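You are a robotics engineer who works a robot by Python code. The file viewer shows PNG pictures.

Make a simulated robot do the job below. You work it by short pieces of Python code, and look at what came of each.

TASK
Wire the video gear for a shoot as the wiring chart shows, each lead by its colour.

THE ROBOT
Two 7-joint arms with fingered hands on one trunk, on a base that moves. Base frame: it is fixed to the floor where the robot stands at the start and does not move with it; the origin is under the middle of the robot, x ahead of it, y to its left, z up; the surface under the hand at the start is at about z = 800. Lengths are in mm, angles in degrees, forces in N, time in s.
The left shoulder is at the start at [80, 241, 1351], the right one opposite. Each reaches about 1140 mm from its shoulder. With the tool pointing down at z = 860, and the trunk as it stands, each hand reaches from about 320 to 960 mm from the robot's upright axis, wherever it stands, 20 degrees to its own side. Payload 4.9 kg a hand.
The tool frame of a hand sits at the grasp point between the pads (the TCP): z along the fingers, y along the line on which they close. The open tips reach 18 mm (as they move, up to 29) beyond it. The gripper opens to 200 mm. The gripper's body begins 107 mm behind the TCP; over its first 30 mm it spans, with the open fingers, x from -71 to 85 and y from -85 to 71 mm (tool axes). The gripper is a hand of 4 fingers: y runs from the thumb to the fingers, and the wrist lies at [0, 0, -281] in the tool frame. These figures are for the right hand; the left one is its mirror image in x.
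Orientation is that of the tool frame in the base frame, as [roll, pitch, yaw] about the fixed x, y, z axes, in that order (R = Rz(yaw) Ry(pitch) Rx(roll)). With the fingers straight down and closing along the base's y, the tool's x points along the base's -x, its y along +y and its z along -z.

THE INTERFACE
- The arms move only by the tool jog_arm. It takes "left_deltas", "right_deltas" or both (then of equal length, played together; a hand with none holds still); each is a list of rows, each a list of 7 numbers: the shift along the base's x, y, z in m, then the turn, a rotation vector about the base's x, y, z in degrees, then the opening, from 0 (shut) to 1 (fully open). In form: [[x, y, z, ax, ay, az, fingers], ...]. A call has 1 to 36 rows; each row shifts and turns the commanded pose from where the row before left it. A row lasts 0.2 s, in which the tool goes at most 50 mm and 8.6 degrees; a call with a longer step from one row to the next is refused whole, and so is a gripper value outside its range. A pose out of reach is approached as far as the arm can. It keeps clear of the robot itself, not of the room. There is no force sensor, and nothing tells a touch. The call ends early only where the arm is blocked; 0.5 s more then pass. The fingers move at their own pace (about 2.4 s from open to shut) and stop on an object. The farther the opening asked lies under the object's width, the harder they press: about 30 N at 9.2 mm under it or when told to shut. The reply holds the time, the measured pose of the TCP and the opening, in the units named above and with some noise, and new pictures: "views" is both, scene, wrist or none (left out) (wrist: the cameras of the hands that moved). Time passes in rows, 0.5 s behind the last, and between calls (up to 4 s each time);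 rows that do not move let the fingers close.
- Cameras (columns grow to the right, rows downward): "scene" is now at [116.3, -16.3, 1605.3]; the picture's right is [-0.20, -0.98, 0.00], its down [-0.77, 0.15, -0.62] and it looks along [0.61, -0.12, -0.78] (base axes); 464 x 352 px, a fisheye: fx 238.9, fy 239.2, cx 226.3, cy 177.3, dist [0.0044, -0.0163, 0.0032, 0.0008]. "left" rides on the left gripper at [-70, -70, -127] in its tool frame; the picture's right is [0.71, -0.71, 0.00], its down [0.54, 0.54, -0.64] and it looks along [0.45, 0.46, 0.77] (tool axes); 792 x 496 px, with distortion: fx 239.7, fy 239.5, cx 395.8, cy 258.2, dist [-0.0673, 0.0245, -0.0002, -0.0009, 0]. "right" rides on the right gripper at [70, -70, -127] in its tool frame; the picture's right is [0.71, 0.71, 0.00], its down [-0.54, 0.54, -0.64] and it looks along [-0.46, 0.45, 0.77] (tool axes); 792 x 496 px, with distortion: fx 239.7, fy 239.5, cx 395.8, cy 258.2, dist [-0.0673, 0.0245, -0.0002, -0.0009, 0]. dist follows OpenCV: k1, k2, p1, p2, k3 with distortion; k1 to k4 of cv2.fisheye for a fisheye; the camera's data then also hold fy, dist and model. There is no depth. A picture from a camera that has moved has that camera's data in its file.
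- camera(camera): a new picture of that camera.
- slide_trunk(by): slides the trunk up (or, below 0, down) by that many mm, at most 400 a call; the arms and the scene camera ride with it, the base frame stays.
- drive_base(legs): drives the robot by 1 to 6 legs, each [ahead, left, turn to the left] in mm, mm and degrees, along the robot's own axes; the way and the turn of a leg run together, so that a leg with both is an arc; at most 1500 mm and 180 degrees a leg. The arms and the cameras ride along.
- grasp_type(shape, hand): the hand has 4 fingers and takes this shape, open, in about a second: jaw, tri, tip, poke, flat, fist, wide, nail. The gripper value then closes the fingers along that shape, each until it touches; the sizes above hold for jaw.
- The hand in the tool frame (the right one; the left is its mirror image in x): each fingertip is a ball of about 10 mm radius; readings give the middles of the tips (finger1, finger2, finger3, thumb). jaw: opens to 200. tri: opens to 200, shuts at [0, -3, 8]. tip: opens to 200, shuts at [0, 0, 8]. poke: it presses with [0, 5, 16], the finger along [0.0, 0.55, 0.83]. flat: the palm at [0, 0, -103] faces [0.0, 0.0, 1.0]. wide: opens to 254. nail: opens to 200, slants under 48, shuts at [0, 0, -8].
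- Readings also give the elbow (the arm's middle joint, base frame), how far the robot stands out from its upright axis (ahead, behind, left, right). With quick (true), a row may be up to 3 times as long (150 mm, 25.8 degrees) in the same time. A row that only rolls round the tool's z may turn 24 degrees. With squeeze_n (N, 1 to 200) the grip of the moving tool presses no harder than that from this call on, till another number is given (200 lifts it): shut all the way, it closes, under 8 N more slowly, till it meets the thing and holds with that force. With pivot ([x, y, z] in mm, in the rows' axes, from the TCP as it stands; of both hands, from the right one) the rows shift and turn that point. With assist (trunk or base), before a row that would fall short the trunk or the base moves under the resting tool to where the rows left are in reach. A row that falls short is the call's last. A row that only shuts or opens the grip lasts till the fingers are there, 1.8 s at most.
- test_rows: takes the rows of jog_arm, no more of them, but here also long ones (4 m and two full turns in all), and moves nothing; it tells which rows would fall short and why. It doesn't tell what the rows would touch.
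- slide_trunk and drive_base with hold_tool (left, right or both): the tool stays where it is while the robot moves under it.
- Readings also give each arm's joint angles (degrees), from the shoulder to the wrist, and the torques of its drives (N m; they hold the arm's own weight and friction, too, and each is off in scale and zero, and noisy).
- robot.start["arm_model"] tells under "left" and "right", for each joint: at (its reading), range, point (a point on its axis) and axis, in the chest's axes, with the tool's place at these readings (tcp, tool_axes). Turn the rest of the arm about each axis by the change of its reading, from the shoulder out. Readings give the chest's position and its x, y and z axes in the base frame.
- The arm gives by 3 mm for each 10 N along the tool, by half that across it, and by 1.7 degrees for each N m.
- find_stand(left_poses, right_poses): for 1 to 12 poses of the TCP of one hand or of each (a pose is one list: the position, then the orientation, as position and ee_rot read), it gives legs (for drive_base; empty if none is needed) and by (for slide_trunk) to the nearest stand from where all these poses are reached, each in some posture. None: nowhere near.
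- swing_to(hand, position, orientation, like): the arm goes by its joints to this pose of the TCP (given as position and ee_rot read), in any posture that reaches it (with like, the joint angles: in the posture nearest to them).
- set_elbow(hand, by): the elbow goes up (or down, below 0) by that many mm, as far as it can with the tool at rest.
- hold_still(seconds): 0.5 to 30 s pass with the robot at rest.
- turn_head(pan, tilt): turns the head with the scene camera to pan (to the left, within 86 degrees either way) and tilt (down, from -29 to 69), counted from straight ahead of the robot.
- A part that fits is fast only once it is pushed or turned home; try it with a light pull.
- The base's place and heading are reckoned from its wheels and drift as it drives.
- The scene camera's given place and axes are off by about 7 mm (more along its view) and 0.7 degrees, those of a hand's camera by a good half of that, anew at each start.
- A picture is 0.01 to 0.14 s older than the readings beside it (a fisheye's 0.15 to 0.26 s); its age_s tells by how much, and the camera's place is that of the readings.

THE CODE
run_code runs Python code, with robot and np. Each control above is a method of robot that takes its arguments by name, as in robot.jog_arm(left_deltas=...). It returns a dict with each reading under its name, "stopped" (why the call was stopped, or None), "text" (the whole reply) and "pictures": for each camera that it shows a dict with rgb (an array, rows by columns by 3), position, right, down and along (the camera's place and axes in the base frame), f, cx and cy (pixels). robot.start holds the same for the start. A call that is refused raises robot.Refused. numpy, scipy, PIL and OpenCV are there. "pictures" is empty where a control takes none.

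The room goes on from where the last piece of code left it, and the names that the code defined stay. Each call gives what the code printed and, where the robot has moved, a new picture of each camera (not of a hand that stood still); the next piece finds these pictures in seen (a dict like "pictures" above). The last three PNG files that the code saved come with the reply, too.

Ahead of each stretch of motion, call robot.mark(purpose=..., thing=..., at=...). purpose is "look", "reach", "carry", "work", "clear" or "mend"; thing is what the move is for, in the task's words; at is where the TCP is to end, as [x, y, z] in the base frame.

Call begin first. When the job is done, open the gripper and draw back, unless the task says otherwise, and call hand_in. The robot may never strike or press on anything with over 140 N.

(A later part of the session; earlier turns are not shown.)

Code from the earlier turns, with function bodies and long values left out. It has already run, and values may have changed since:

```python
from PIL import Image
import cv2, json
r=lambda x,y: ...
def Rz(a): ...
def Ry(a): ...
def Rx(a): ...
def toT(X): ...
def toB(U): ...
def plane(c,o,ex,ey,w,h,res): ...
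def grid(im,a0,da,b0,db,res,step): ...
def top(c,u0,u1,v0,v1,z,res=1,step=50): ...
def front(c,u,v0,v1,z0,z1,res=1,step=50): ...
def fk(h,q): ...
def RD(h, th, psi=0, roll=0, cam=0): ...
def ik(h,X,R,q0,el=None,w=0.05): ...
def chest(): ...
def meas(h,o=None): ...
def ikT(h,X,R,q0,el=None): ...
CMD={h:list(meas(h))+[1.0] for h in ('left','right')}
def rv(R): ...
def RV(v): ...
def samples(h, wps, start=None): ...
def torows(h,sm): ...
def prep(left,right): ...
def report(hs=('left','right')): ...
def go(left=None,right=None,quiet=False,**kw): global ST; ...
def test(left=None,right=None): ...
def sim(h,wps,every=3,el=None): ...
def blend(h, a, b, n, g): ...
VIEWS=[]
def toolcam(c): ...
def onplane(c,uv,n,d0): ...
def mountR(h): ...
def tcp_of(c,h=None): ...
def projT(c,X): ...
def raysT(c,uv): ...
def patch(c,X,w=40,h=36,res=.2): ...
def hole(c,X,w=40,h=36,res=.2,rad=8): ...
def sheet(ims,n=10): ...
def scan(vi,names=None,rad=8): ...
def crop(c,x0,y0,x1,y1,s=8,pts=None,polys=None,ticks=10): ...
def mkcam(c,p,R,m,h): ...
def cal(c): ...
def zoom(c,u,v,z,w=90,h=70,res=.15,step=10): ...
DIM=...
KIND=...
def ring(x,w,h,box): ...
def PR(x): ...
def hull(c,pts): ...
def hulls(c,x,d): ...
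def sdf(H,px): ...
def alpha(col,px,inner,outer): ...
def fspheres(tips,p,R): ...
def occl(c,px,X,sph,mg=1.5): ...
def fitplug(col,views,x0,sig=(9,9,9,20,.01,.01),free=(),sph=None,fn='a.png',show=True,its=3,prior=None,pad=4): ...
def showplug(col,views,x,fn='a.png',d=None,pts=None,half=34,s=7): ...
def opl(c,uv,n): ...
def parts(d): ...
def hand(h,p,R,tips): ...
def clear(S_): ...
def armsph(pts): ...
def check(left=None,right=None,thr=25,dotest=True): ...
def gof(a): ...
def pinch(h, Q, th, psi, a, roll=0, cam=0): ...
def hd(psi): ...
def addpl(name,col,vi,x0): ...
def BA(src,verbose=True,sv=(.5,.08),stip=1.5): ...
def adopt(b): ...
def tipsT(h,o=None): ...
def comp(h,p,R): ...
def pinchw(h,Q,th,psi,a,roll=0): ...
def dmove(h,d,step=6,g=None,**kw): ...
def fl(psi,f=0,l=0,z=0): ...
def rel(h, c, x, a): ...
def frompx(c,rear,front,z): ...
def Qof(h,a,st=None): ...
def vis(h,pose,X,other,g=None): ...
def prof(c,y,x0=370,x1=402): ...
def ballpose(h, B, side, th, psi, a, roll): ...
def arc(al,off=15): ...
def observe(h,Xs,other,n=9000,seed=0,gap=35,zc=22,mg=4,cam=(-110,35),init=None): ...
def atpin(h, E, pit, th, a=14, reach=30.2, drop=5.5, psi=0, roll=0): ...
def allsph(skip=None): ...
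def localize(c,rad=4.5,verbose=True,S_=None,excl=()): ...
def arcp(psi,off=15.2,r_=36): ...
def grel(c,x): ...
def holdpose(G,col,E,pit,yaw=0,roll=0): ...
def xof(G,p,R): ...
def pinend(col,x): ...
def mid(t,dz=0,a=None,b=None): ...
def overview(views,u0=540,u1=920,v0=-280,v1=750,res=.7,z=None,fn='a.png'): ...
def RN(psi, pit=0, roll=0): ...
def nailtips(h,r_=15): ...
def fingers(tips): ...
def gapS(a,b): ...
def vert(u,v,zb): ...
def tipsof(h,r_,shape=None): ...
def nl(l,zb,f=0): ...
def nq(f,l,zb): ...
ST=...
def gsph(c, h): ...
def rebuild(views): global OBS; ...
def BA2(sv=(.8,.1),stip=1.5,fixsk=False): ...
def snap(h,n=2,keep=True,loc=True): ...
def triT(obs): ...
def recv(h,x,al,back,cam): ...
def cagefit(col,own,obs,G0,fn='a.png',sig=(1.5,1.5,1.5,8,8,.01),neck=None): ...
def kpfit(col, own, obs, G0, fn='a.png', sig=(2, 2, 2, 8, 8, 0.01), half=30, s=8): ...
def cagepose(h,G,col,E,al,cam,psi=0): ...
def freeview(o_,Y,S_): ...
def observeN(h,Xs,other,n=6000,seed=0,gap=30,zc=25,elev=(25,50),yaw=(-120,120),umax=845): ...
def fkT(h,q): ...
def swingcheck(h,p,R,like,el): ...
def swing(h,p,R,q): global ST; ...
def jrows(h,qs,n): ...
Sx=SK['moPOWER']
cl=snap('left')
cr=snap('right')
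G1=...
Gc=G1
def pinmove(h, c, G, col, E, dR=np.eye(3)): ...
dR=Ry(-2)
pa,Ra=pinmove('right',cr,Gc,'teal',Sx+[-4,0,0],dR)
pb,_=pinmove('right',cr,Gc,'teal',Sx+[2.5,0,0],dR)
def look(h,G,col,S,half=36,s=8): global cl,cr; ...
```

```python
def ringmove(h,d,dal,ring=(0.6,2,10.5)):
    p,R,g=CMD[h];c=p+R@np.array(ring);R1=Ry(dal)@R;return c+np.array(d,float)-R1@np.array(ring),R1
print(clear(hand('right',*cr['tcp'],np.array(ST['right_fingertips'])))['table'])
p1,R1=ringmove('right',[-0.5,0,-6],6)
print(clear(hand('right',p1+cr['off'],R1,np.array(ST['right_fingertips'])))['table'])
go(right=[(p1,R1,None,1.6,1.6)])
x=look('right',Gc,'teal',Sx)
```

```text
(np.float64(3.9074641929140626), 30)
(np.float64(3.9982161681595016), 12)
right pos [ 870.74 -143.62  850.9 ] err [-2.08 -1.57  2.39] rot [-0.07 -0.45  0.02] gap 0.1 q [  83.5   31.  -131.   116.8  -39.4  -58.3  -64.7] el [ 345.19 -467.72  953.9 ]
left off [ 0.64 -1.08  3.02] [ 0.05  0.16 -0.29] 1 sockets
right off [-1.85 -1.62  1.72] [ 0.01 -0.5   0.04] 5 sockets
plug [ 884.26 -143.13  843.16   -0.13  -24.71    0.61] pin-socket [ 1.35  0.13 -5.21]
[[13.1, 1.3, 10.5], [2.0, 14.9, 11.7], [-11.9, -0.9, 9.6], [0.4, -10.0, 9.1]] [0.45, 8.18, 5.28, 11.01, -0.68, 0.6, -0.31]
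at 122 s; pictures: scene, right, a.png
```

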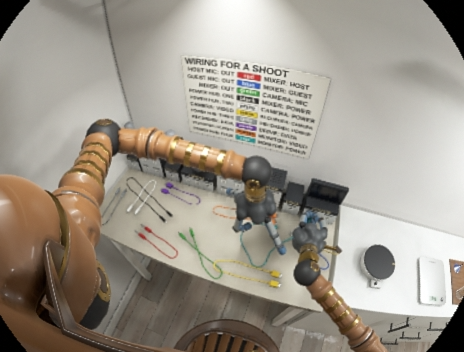

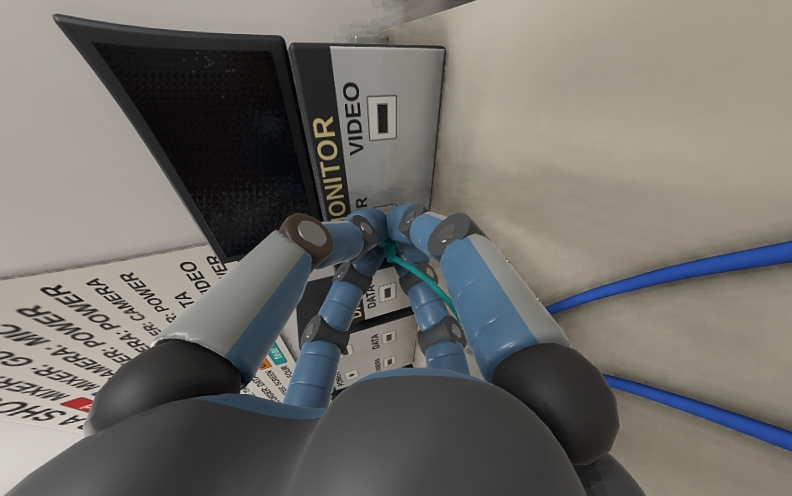

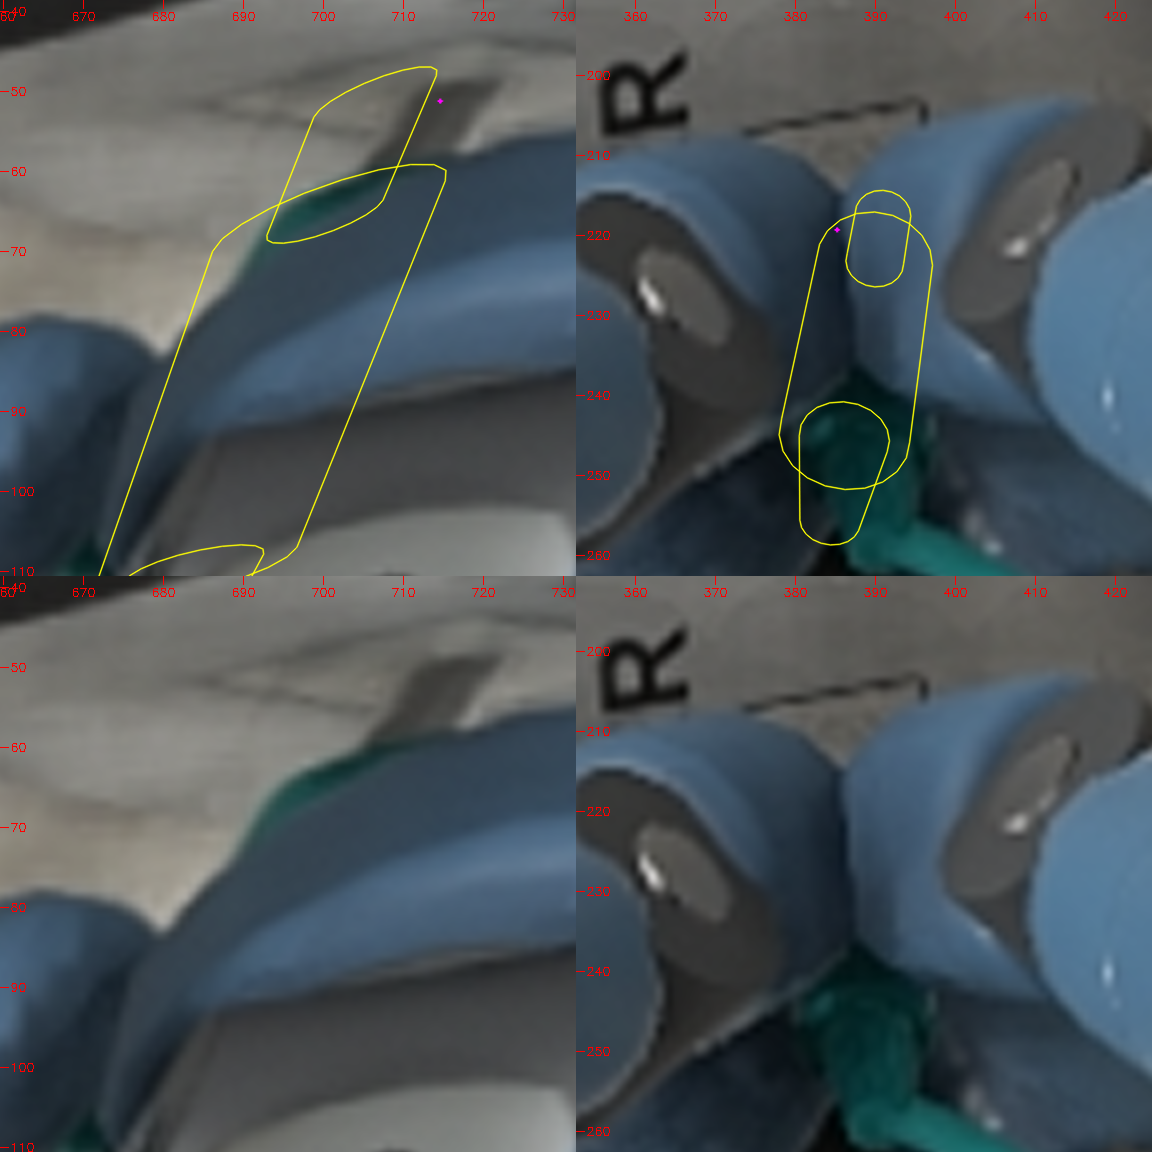

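```python
p1,R1=ringmove('right',[1.5,0,-5.5],1.5)
print(clear(hand('right',p1+cr['off'],R1,np.array(ST['right_fingertips'])))['table'])
go(right=[(p1,R1,None,1.6,1.6)])
x=look('right',Gc,'teal',Sx)
Image.fromarray(cv2.resize(cl['rgb'][:300,450:],None,fx=3,fy=3,interpolation=cv2.INTER_CUBIC)).save('b.png')
```

```text
(np.float64(1.7516543018875836), 30)
right pos [ 873.59 -142.73  847.  ] err [-0.88 -0.68  3.76] rot [-0.06 -0.75  0.11] gap 0.1 q [  82.8   30.9 -130.   116.7  -37.5  -58.6  -65.8] el [ 348.17 -469.2   953.4 ]
left off [ 0.2  -1.01  3.14] [ 0.03  0.11 -0.3 ] 1 sockets
right off [-2.6  -1.27  3.35] [-0.02 -0.67  0.14] 5 sockets
plug [ 884.99 -142.75  839.23   -0.05  -26.04    0.57] pin-socket [ 1.86  0.53 -9.62]
[[11.6, 1.0, 9.5], [0.1, 16.7, 11.7], [-11.9, -0.9, 9.6], [-0.1, -8.2, 8.4]] [1.28, 9.3, 6.24, 8.09, -0.29, 0.67, -0.34]
at 124 s; pictures: scene, right, a.png, b.png
```

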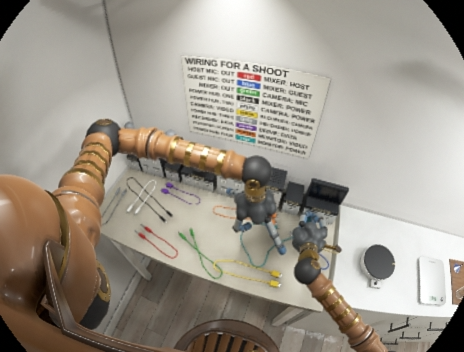

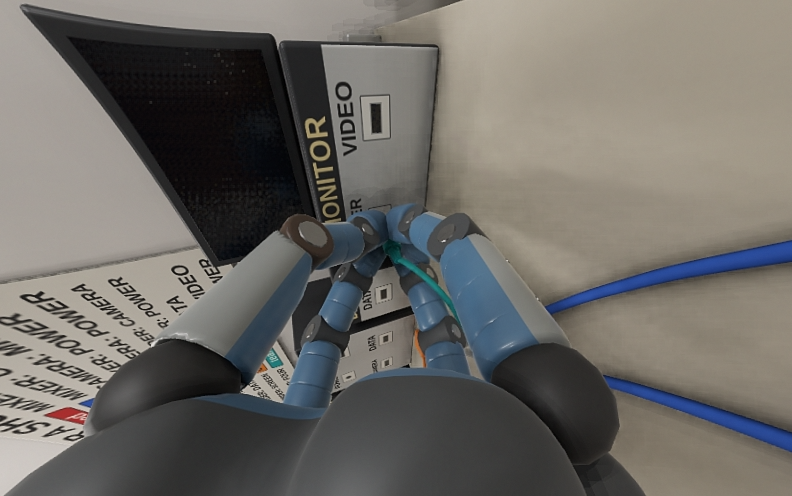

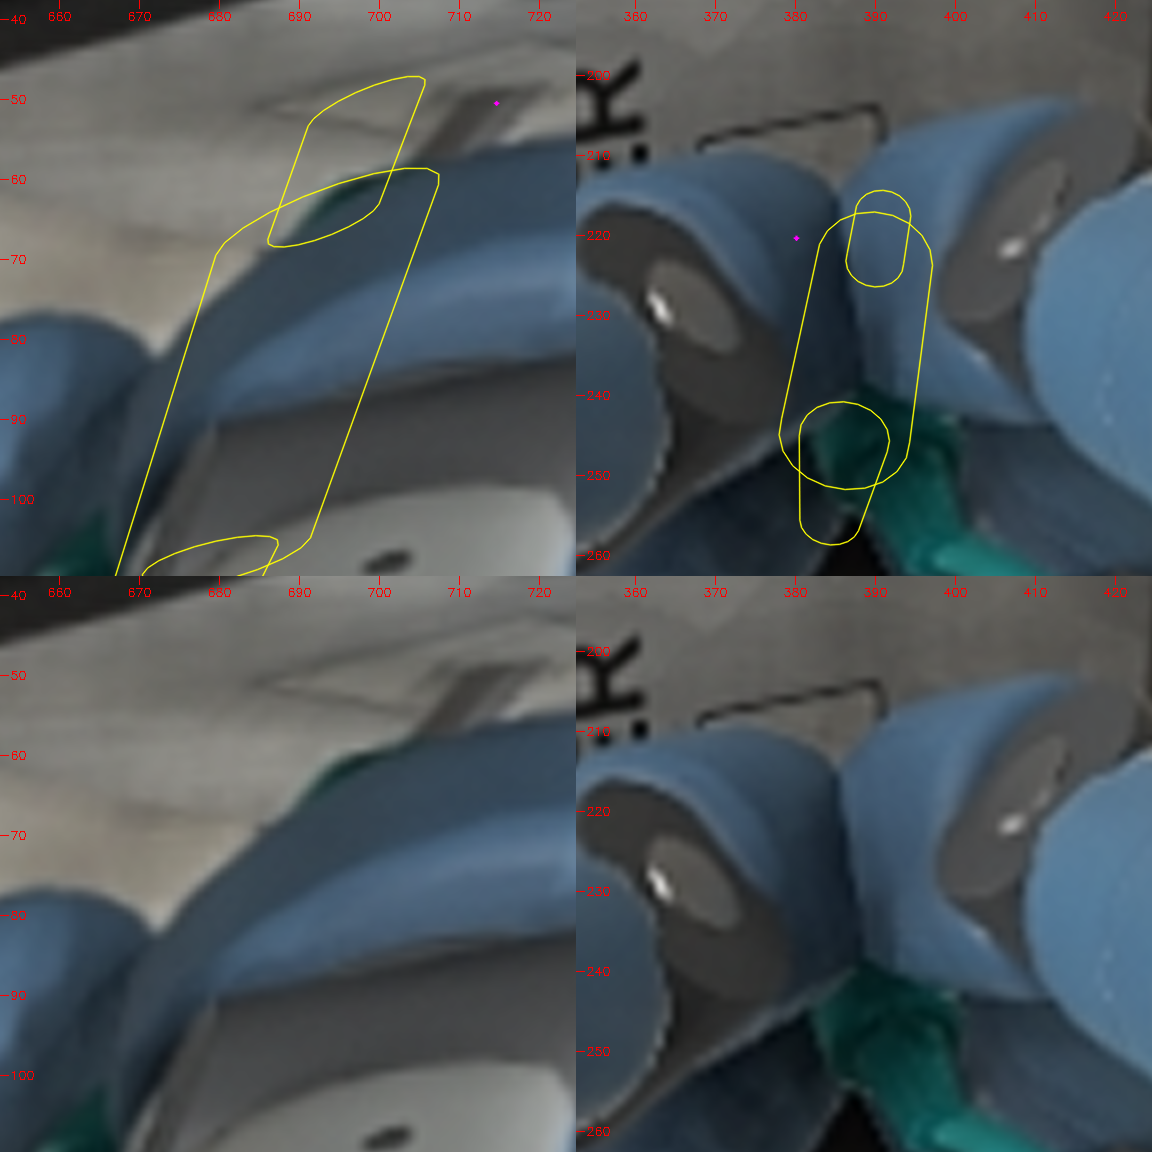

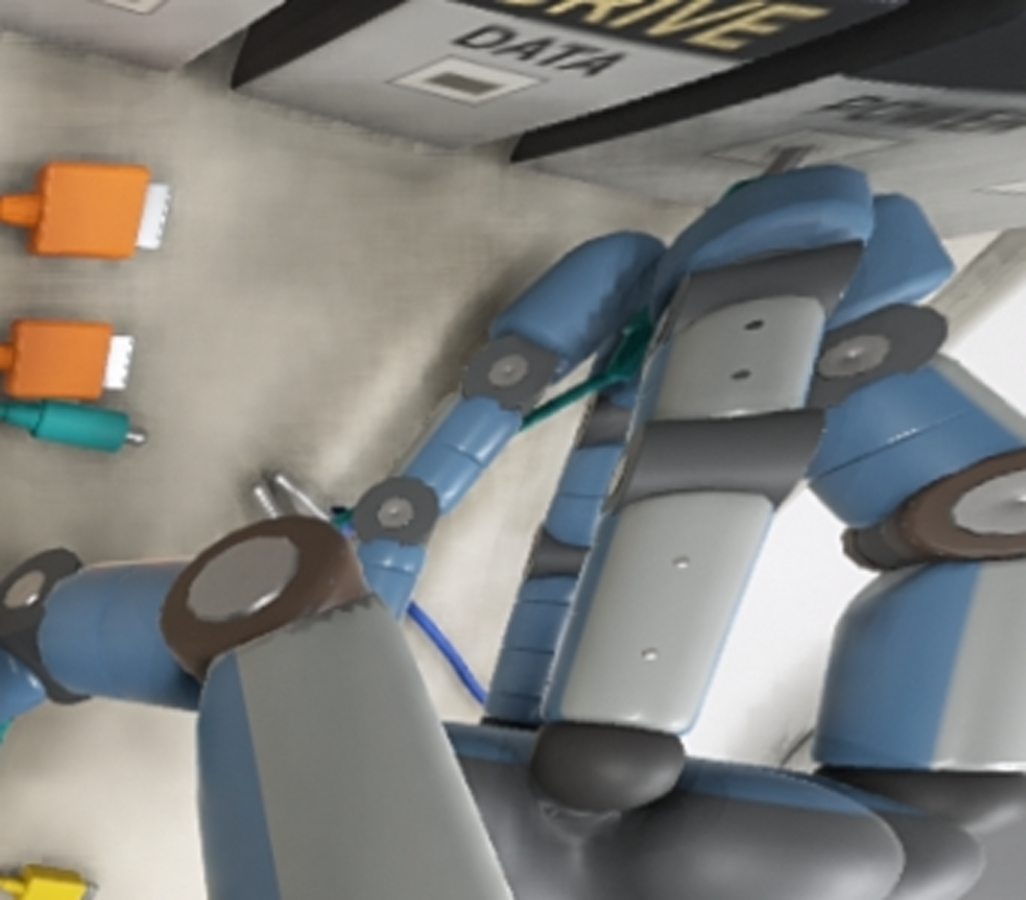

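```python
Image.fromarray(np.hstack([crop(cl,680,40,730,75,14),crop(cl,645,95,695,130,14)])).save('b.png')
Image.fromarray(crop(cr,370,230,420,275,16)).save('c.png')
def jac_force(h,tau):
    q=np.array(ST[h+'_joint angles']);p0,R0,_=fkT(h,q);J=[]
    for i in range(7):
        dq=q.copy();dq[i]+=.1;p,R,_=fkT(h,dq);J.append(np.r_[(p-p0)/1000,np.radians(rv(R@R0.T))]/np.radians(.1))
    J=np.array(J);return -np.linalg.lstsq(J[:,:3],tau,rcond=None)[0],J
T=[[1.06,9.62,5.91,14.85,-2.4,0.83,-0.42],[-0.37,7.93,6.09,14.88,-2.08,0.89,-0.3],[0.39,9.18,9.69,15.36,-3.3,0.94,-0.44],[0.45,8.18,5.28,11.01,-0.68,0.6,-0.31],[1.28,9.3,6.24,8.09,-0.29,0.67,-0.34]]
for t in T[1:]: print(jac_force('right',np.array(t)-T[0])[0])
print(jac_force('right',np.zeros(7))[1].round(2))
```

```text
[-4.76 -3.18  1.06]
[-11.25  -2.19  -1.26]
[-8.68 -3.32  8.02]
[-14.95  -3.02  12.54]
[[ 0.12 -0.58  0.    0.   -0.   -1.  ]
 [ 0.06 -0.5  -0.05 -0.99 -0.12 -0.  ]
 [ 0.36 -0.47  0.3   0.06 -0.51 -0.86]
 [-0.07  0.28  0.53  0.72 -0.58  0.4 ]
 [-0.08  0.09 -0.21  0.59  0.8   0.09]
 [ 0.04  0.26  0.09  0.34 -0.35  0.87]
 [ 0.   -0.    0.    0.93  0.   -0.37]]
at 124 s; pictures: b.png, c.png
```

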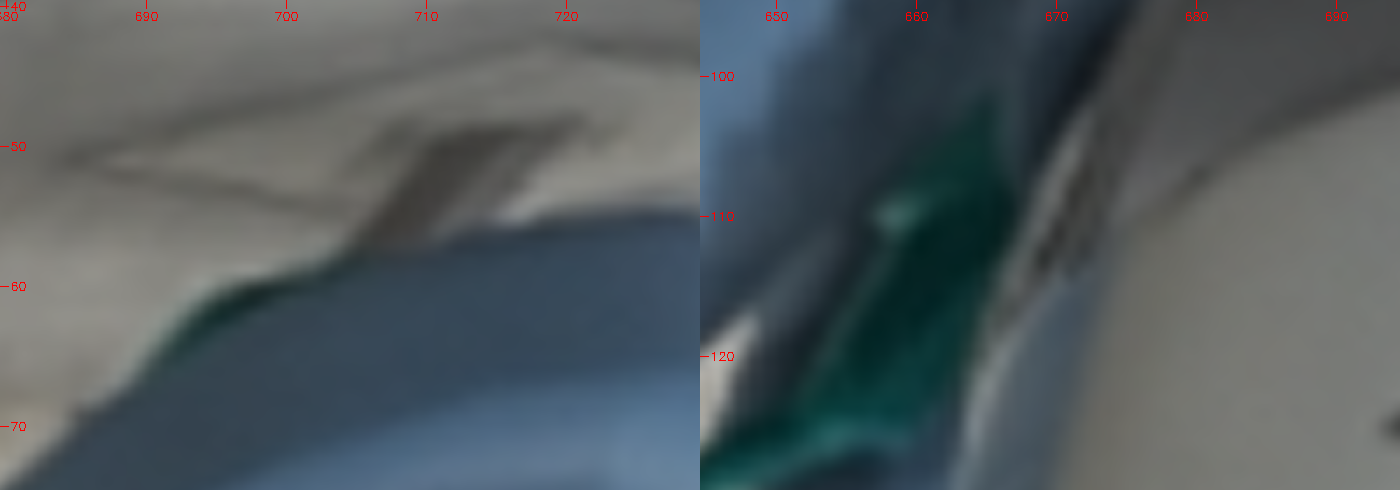

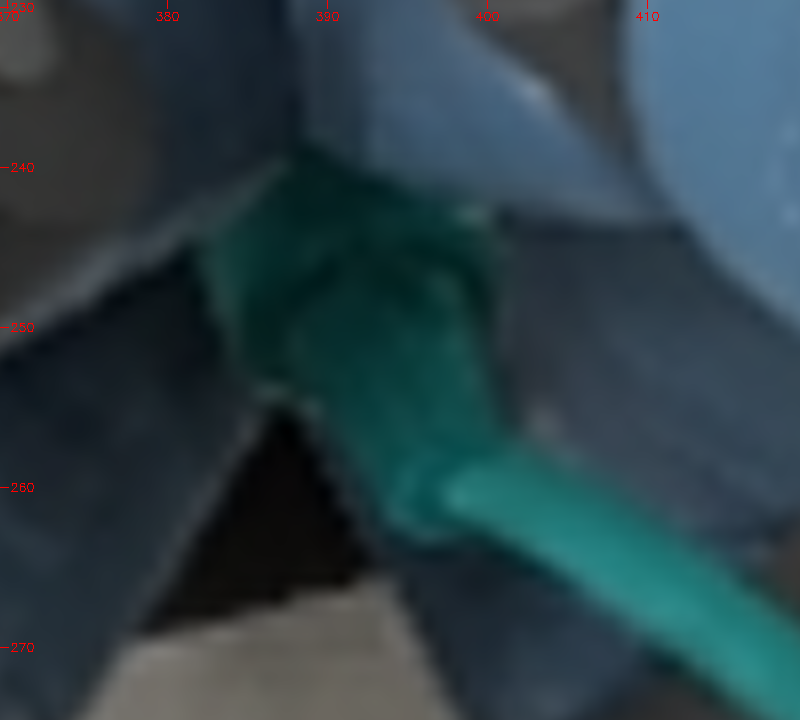

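```python
x2,G2=kpfit('teal',cr,[(cr,-38.7,(396.5,260.5),.6),(cr,-27.7,(392.5,250.5),.8),(cl,-38.7,(655.0,125.5),1.2),(cl,6.5,(714.5,50.3),.6)],Gc,fn='a.png',sig=(3,3,3,20,30,.01),half=48,s=7)
print(pinend('teal',x2)-Sx)
```

```text
res [ 0.09  0.42 -0.01 -0.54  0.16  0.22 -0.03 -0.12] plug [ 884.08 -141.77  839.85   -8.33   -6.82    0.57] 
 in hand: centre [ 0.14  2.3  13.84] axis [ -7.69 -28.37  95.58] pin end [-1.6  -4.13 35.49] | pin at [ 906.33 -145.03  837.16]
[ 2.85 -1.73 -1.74]
at 124 s; pictures: a.png
```

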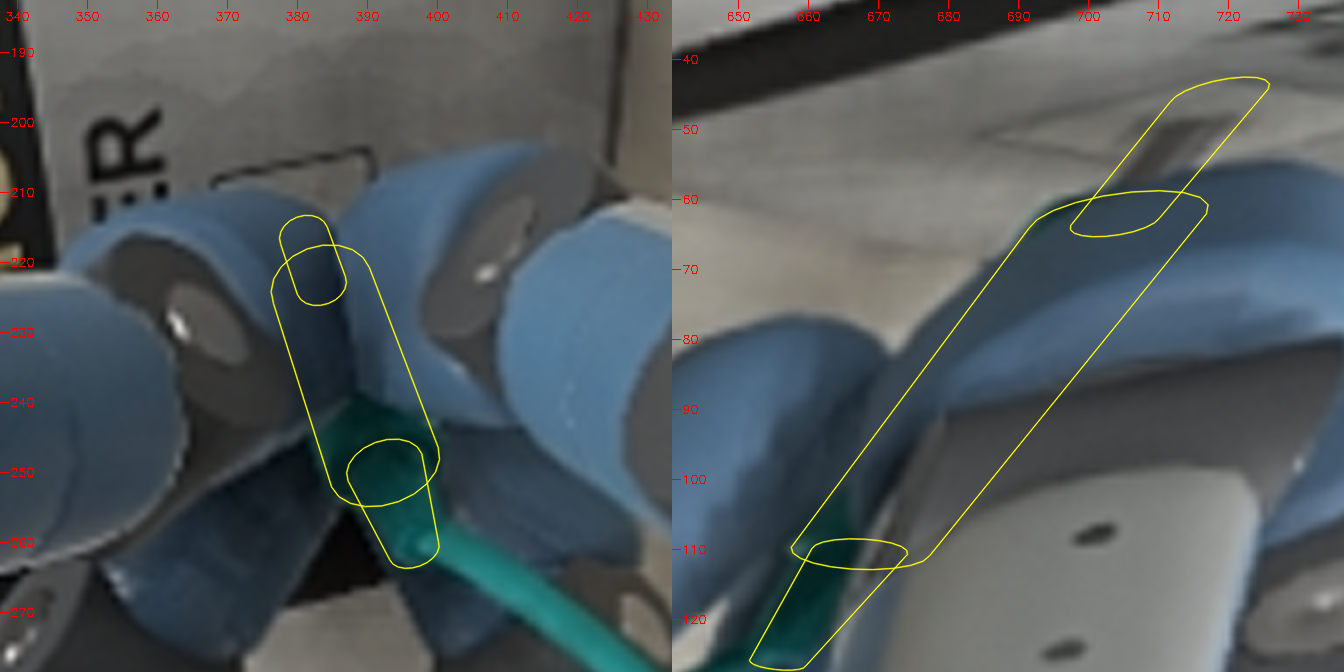

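```python
p1,R1=ringmove('right',[-0.3,-3,-2.2],1.0)
print(clear(hand('right',p1+cr['off'],R1,np.array(ST['right_fingertips'])))['table'])
go(right=[(p1,R1,None,1.3,1.6)])
x=look('right',G2,'teal',Sx)
print(jac_force('right',np.array(ST['right_joint torques'])-T[0])[0])
```

```text
(np.float64(4.908100922990911), 12)
right pos [ 871.52 -144.33  845.5 ] err [-2.76  0.73  4.3 ] rot [ 0.02 -0.98  0.17] gap 0.1 q [  82.8   31.2 -129.8  116.8  -36.3  -58.8  -66.2] el [ 349.84 -464.58  954.4 ]
left off [ 0.33 -0.77  3.13] [ 0.02  0.11 -0.29] 1 sockets
right off [-2.44  0.09  3.66] [ 0.06 -1.    0.22] 5 sockets
plug [ 883.95 -143.39  837.97   -8.25   -7.49    0.55] pin-socket [ 2.69 -3.31 -3.88]
[[11.8, -0.3, 10.1], [0.1, 16.7, 11.7], [-11.9, -0.9, 9.6], [-0.1, -8.2, 8.4]] [0.93, 12.39, 6.64, 8.12, 0.19, 0.11, -0.34]
[-10.43   0.11  11.76]
at 125 s; pictures: scene, a.png
```

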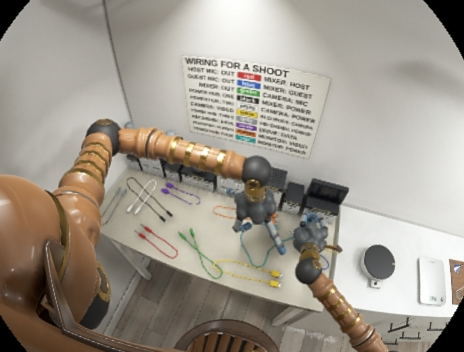

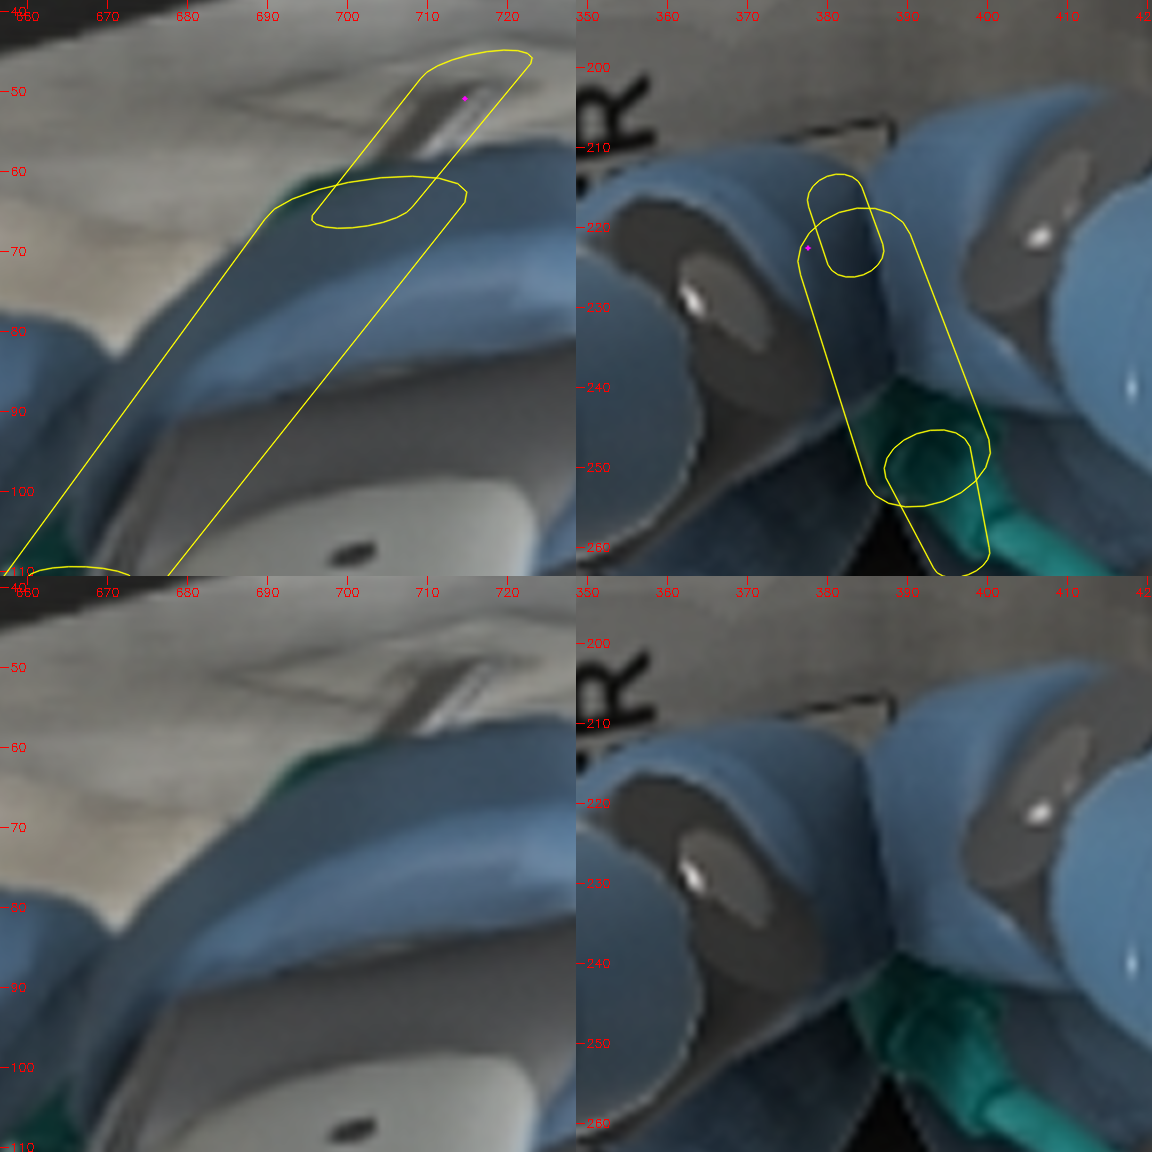

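```python
Ls=[c for c in VIEWS if c['h']=='left'][-6:]
cl=snap('left',n=6);Ls[-1]=cl
def enh(im,lo=50,hi=190): return np.clip((im.astype(float)-lo)*255/(hi-lo),0,255).astype(np.uint8)
ims=[]
for c in Ls:
    d=dict(c);d['rgb']=enh(c['rgb']);ims.append(crop(d,685,38,735,68,12,ticks=5))
Image.fromarray(sheet(ims,2) if False else np.vstack([np.hstack(ims[i:i+2]) for i in (0,2,4)])).save('a.png')
```

```text
left off [ 0.33 -0.77  3.13] [ 0.02  0.11 -0.29] 1 sockets
at 125 s; pictures: a.png
```

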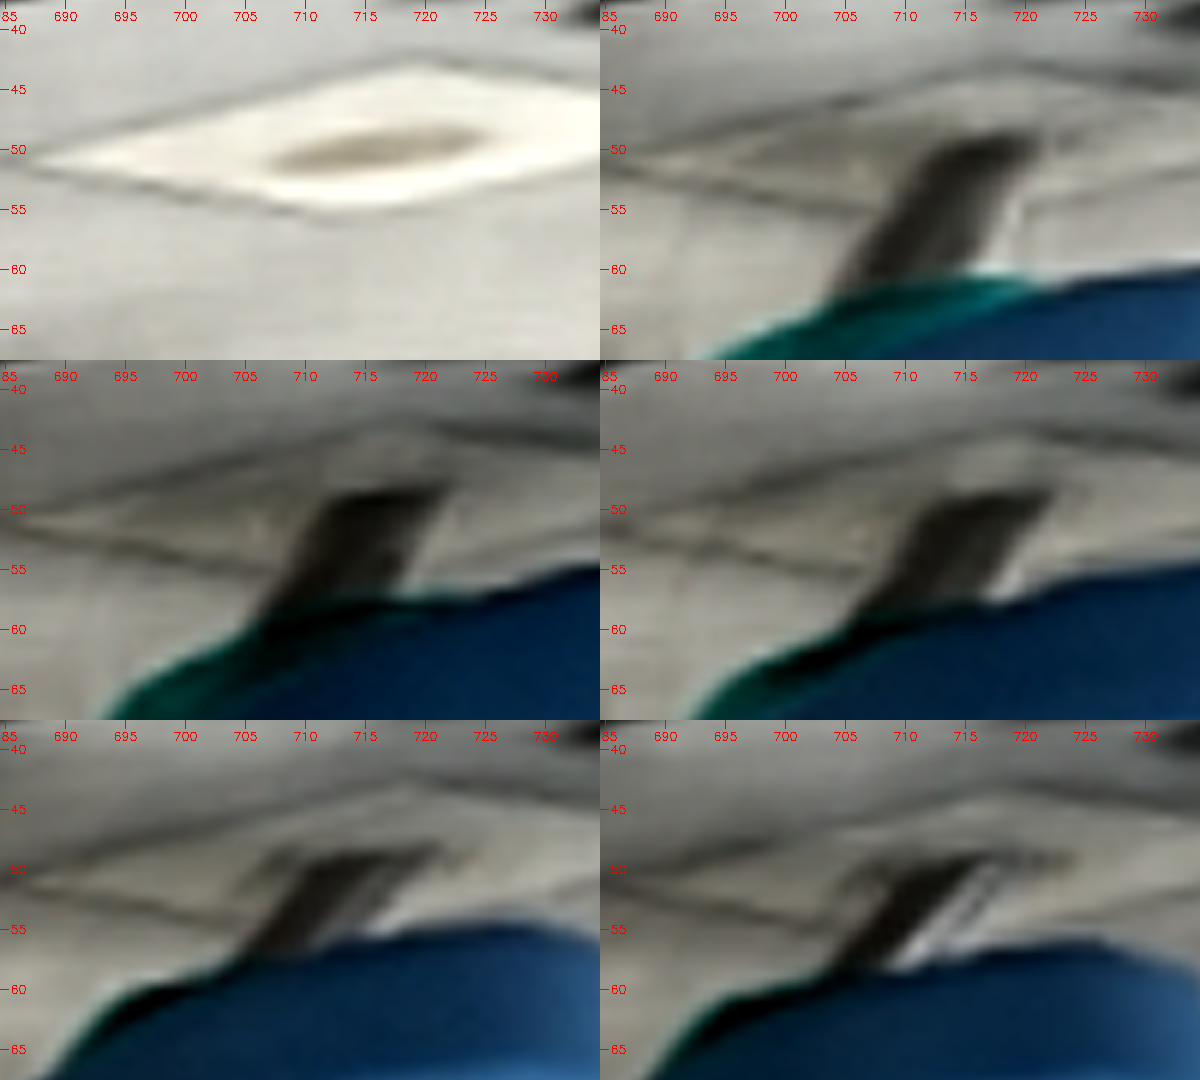

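```python
p,R,g=CMD['right']
go(right=[(p+[0,0,1.5],R,None,1),(p+[5,0,2.2],R,None,1.7)],squeeze_n=24)
x=look('right',G2,'teal',Sx)
print(jac_force('right',np.array(ST['right_joint torques'])-T[0])[0])
```

```text
right pos [ 874.96 -144.24  846.4 ] err [-4.31  0.81  3.  ] rot [-0.07 -0.37  0.42] gap 0.1 q [  82.    31.2 -128.6  117.   -34.8  -59.   -67.5] el [ 352.15 -469.03  954.7 ]
left off [-0.03 -1.03  3.47] [ 0.07  0.07 -0.3 ] 1 sockets
right off [-4.58 -0.02  2.78] [-0.04 -0.38  0.42] 5 sockets
plug [ 886.73 -143.47  839.16   -8.09   -8.09    0.36] pin-socket [ 5.45 -3.32 -2.92]
[[11.7, 1.4, 10.9], [0.8, 17.1, 11.4], [-10.9, -0.3, 8.0], [0.4, -7.5, 6.6]] [1.66, 10.7, 9.51, 8.53, -1.54, 0.47, -0.34]
[-20.39  -1.94  10.34]
at 126 s; pictures: scene, a.png
```

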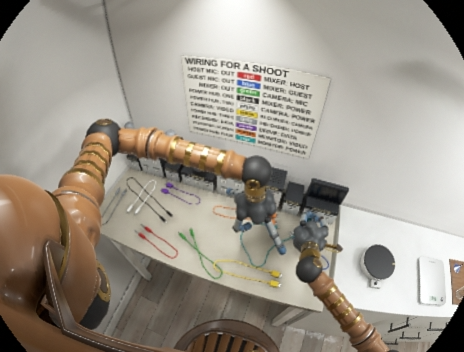

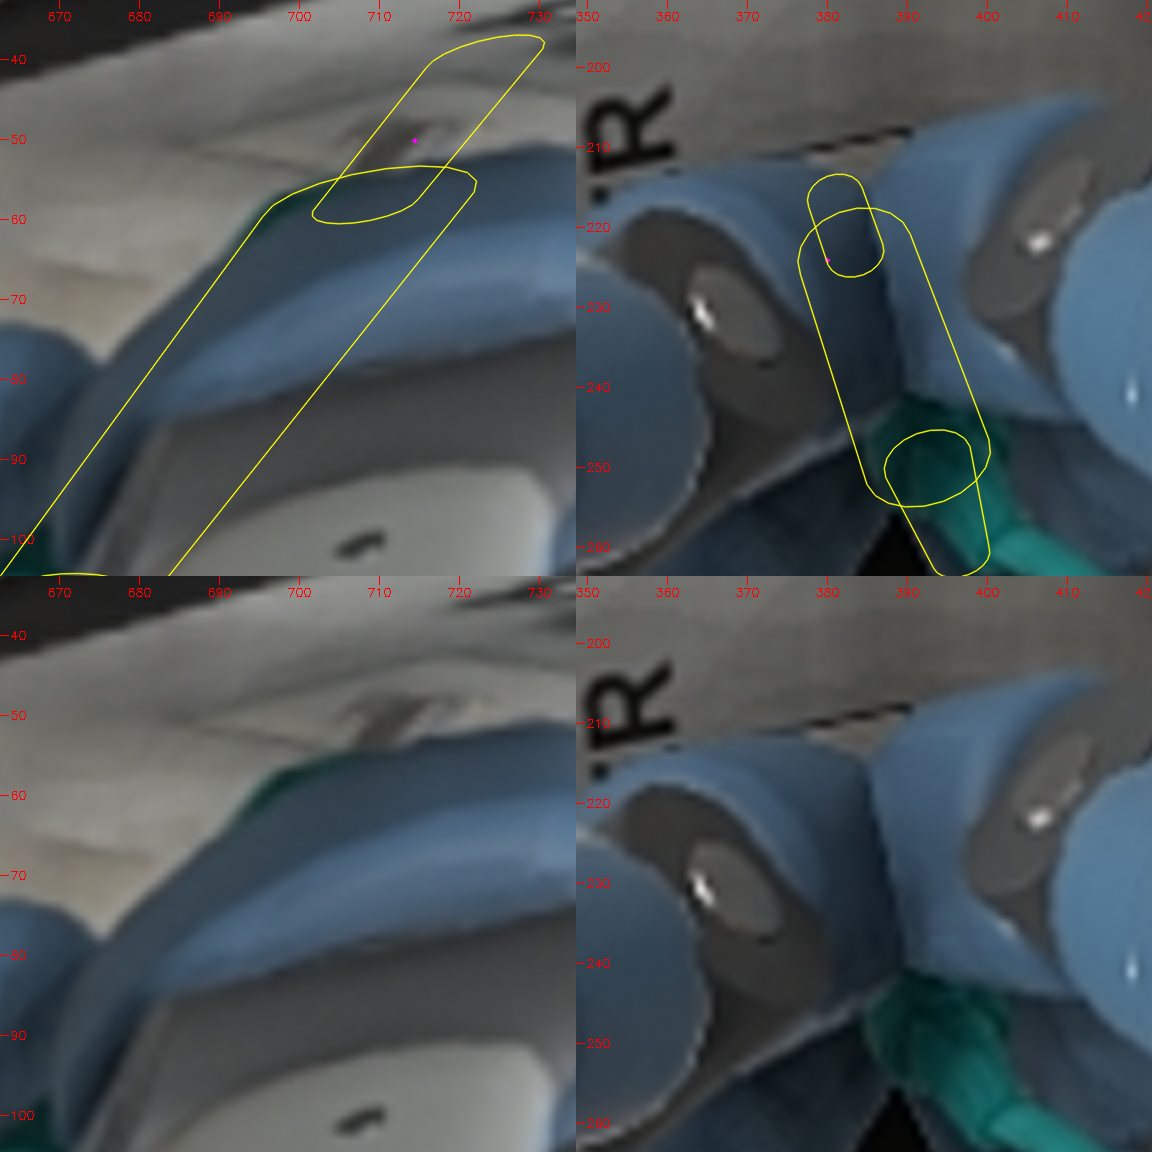

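```python
p,R,g=CMD['right']
go(right=[(p+[4.5,0,0.8],R,None,1.5)])
x=look('right',G2,'teal',Sx)
print(jac_force('right',np.array(ST['right_joint torques'])-T[0])[0])
```

```text
right pos [ 878.77 -144.18  847.8 ] err [-5.    0.88  3.6 ] rot [-0.07 -0.37  0.22] gap 0.1 q [  81.5   31.  -127.8  116.6  -34.4  -58.8  -67.8] el [ 353.95 -466.2   954.1 ]
left off [ 0.22 -1.11  3.48] [ 0.06  0.14 -0.35] 1 sockets
right off [-5.54 -0.39  2.07] [-0.06 -0.36  0.29] 5 sockets
plug [ 890.28 -143.87  839.24   -8.21   -8.11    0.34] pin-socket [ 8.99 -3.77 -2.85]
[[11.7, 1.4, 10.9], [0.8, 17.1, 11.4], [-10.9, -0.3, 8.0], [0.4, -7.5, 6.6]] [0.66, 10.38, 9.68, 8.94, -1.37, 0.87, -0.39]
[-22.56  -3.51  10.23]
at 127 s; pictures: scene, right, a.png
```

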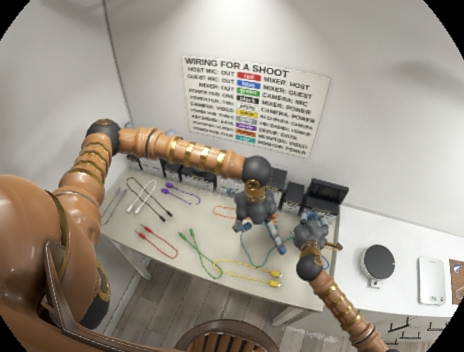

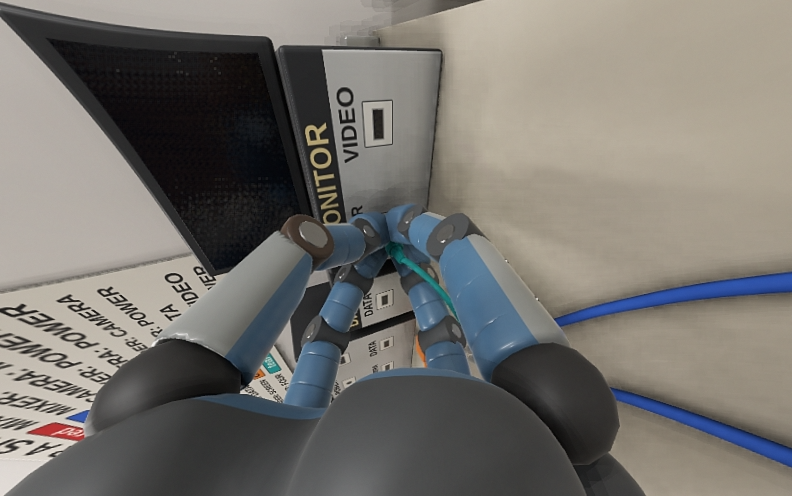

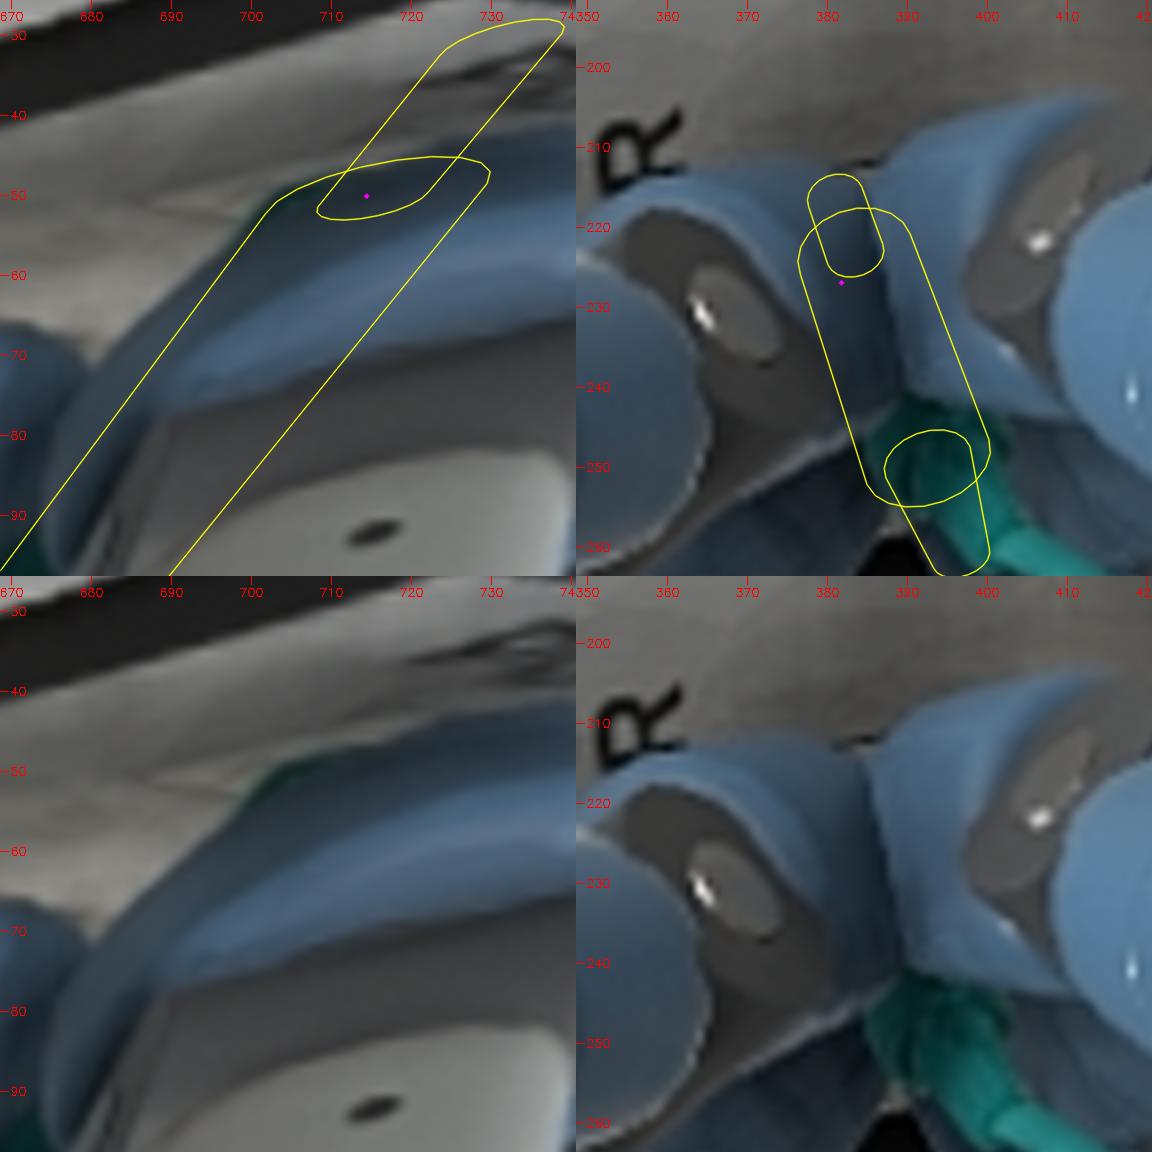

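```python
p,R,g=CMD['right']
go(right=[(p+[3,0,0.8],R,None,1.5)])
x=look('right',G2,'teal',Sx)
print(jac_force('right',np.array(ST['right_joint torques'])-T[0])[0])
```

```text
right pos [ 879.27 -144.23  848.3 ] err [-7.51  0.82  3.3 ] rot [-0.05 -0.05  0.38] gap 0.1 q [  81.2   31.  -127.3  116.6  -33.8  -59.   -68.2] el [ 356.08 -464.69  953.7 ]
left off [ 0.02 -1.73  3.07] [ 0.07  0.14 -0.25] 1 sockets
right off [-7.65 -0.43  1.61] [-0.04 -0.07  0.42] 5 sockets
plug [ 891.12 -143.88  839.52   -8.09   -8.39    0.32] pin-socket [ 9.82 -3.73 -2.68]
[[11.7, 1.4, 10.9], [0.8, 17.1, 11.4], [-10.9, -0.3, 8.0], [0.4, -7.5, 6.6]] [1.65, 9.44, 11.93, 9.82, -3.06, 1.54, -0.32]
[-28.81  -4.36   7.87]
at 128 s; pictures: scene, a.png
```

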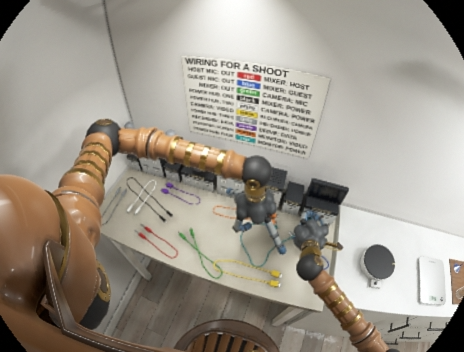

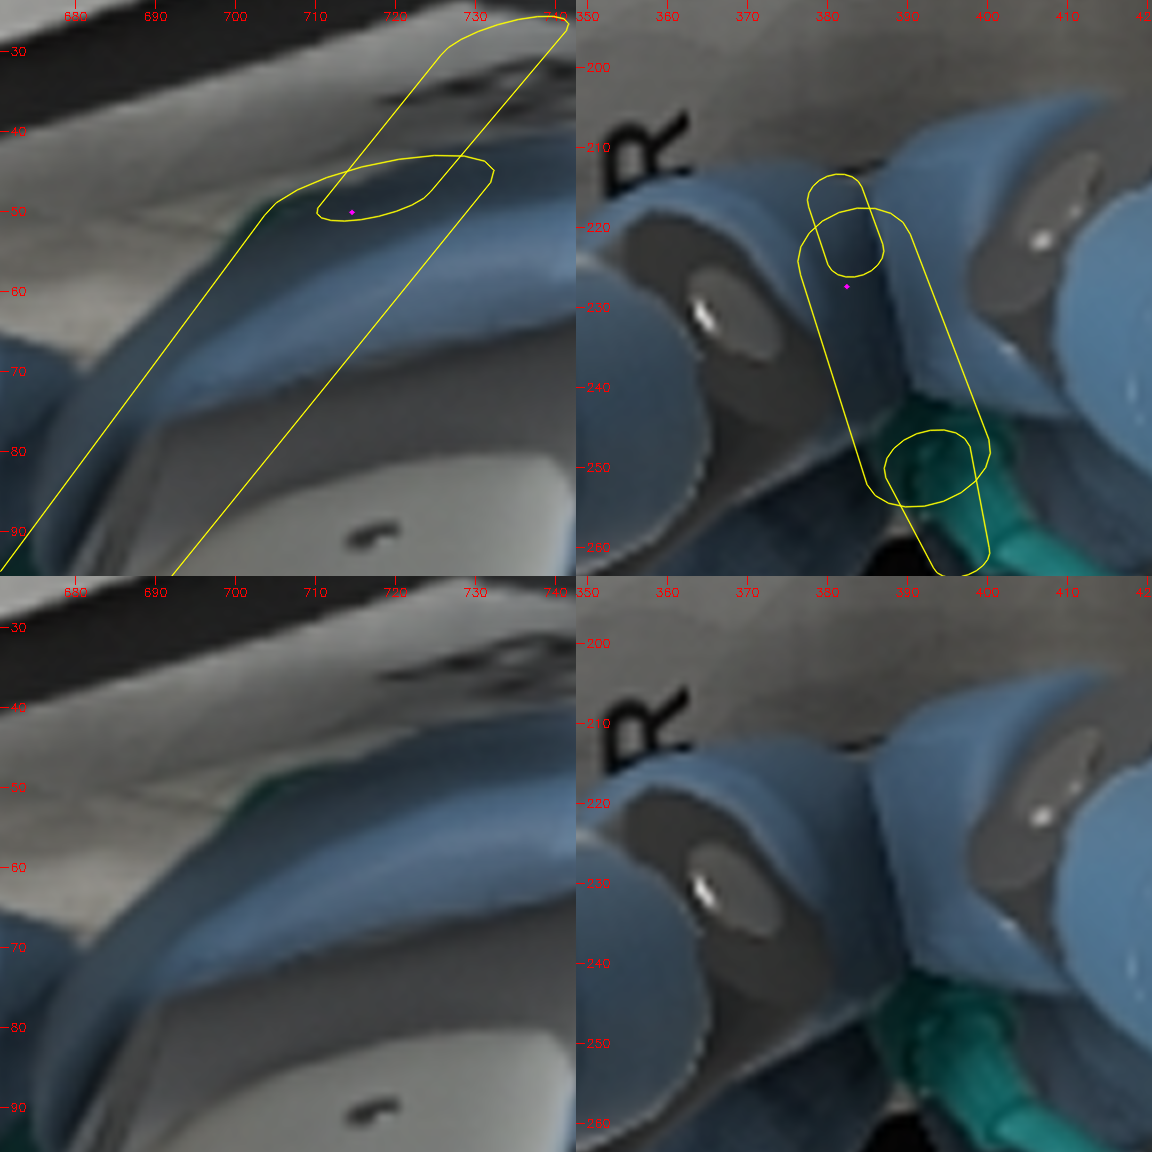

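```python
p,R,g=CMD['right']
go(right=[(p+[-11.5,0,1.5],R,None,4)])
x=look('right',G2,'teal',Sx)
print(jac_force('right',np.array(ST['right_joint torques'])-T[0])[0])
```

```text
right pos [ 877.23 -145.1   847.1 ] err [ 1.95 -0.05  0.6 ] rot [-0.19 -0.41  0.26] gap 0.1 q [  82.3   31.  -128.5  117.1  -34.7  -59.1  -68. ] el [ 353.51 -465.07  954.  ]
left off [ 1.56 -1.37  2.13] [ 0.    0.18 -0.2 ] 1 sockets
right off [ 2.22 -0.61  0.06] [-0.14 -0.39  0.23] 5 sockets
plug [ 889.54 -144.11  839.54   -8.29   -8.06    0.26] pin-socket [ 8.25 -4.04 -2.54]
[[12.0, -0.1, 10.0], [0.8, 17.1, 11.4], [-10.9, -0.3, 8.0], [0.4, -7.5, 6.6]] [1.27, 10.08, 5.28, 12.49, -0.59, 0.06, -0.5]
[-0.57  0.45  4.54]
at 129 s; pictures: scene, a.png
```

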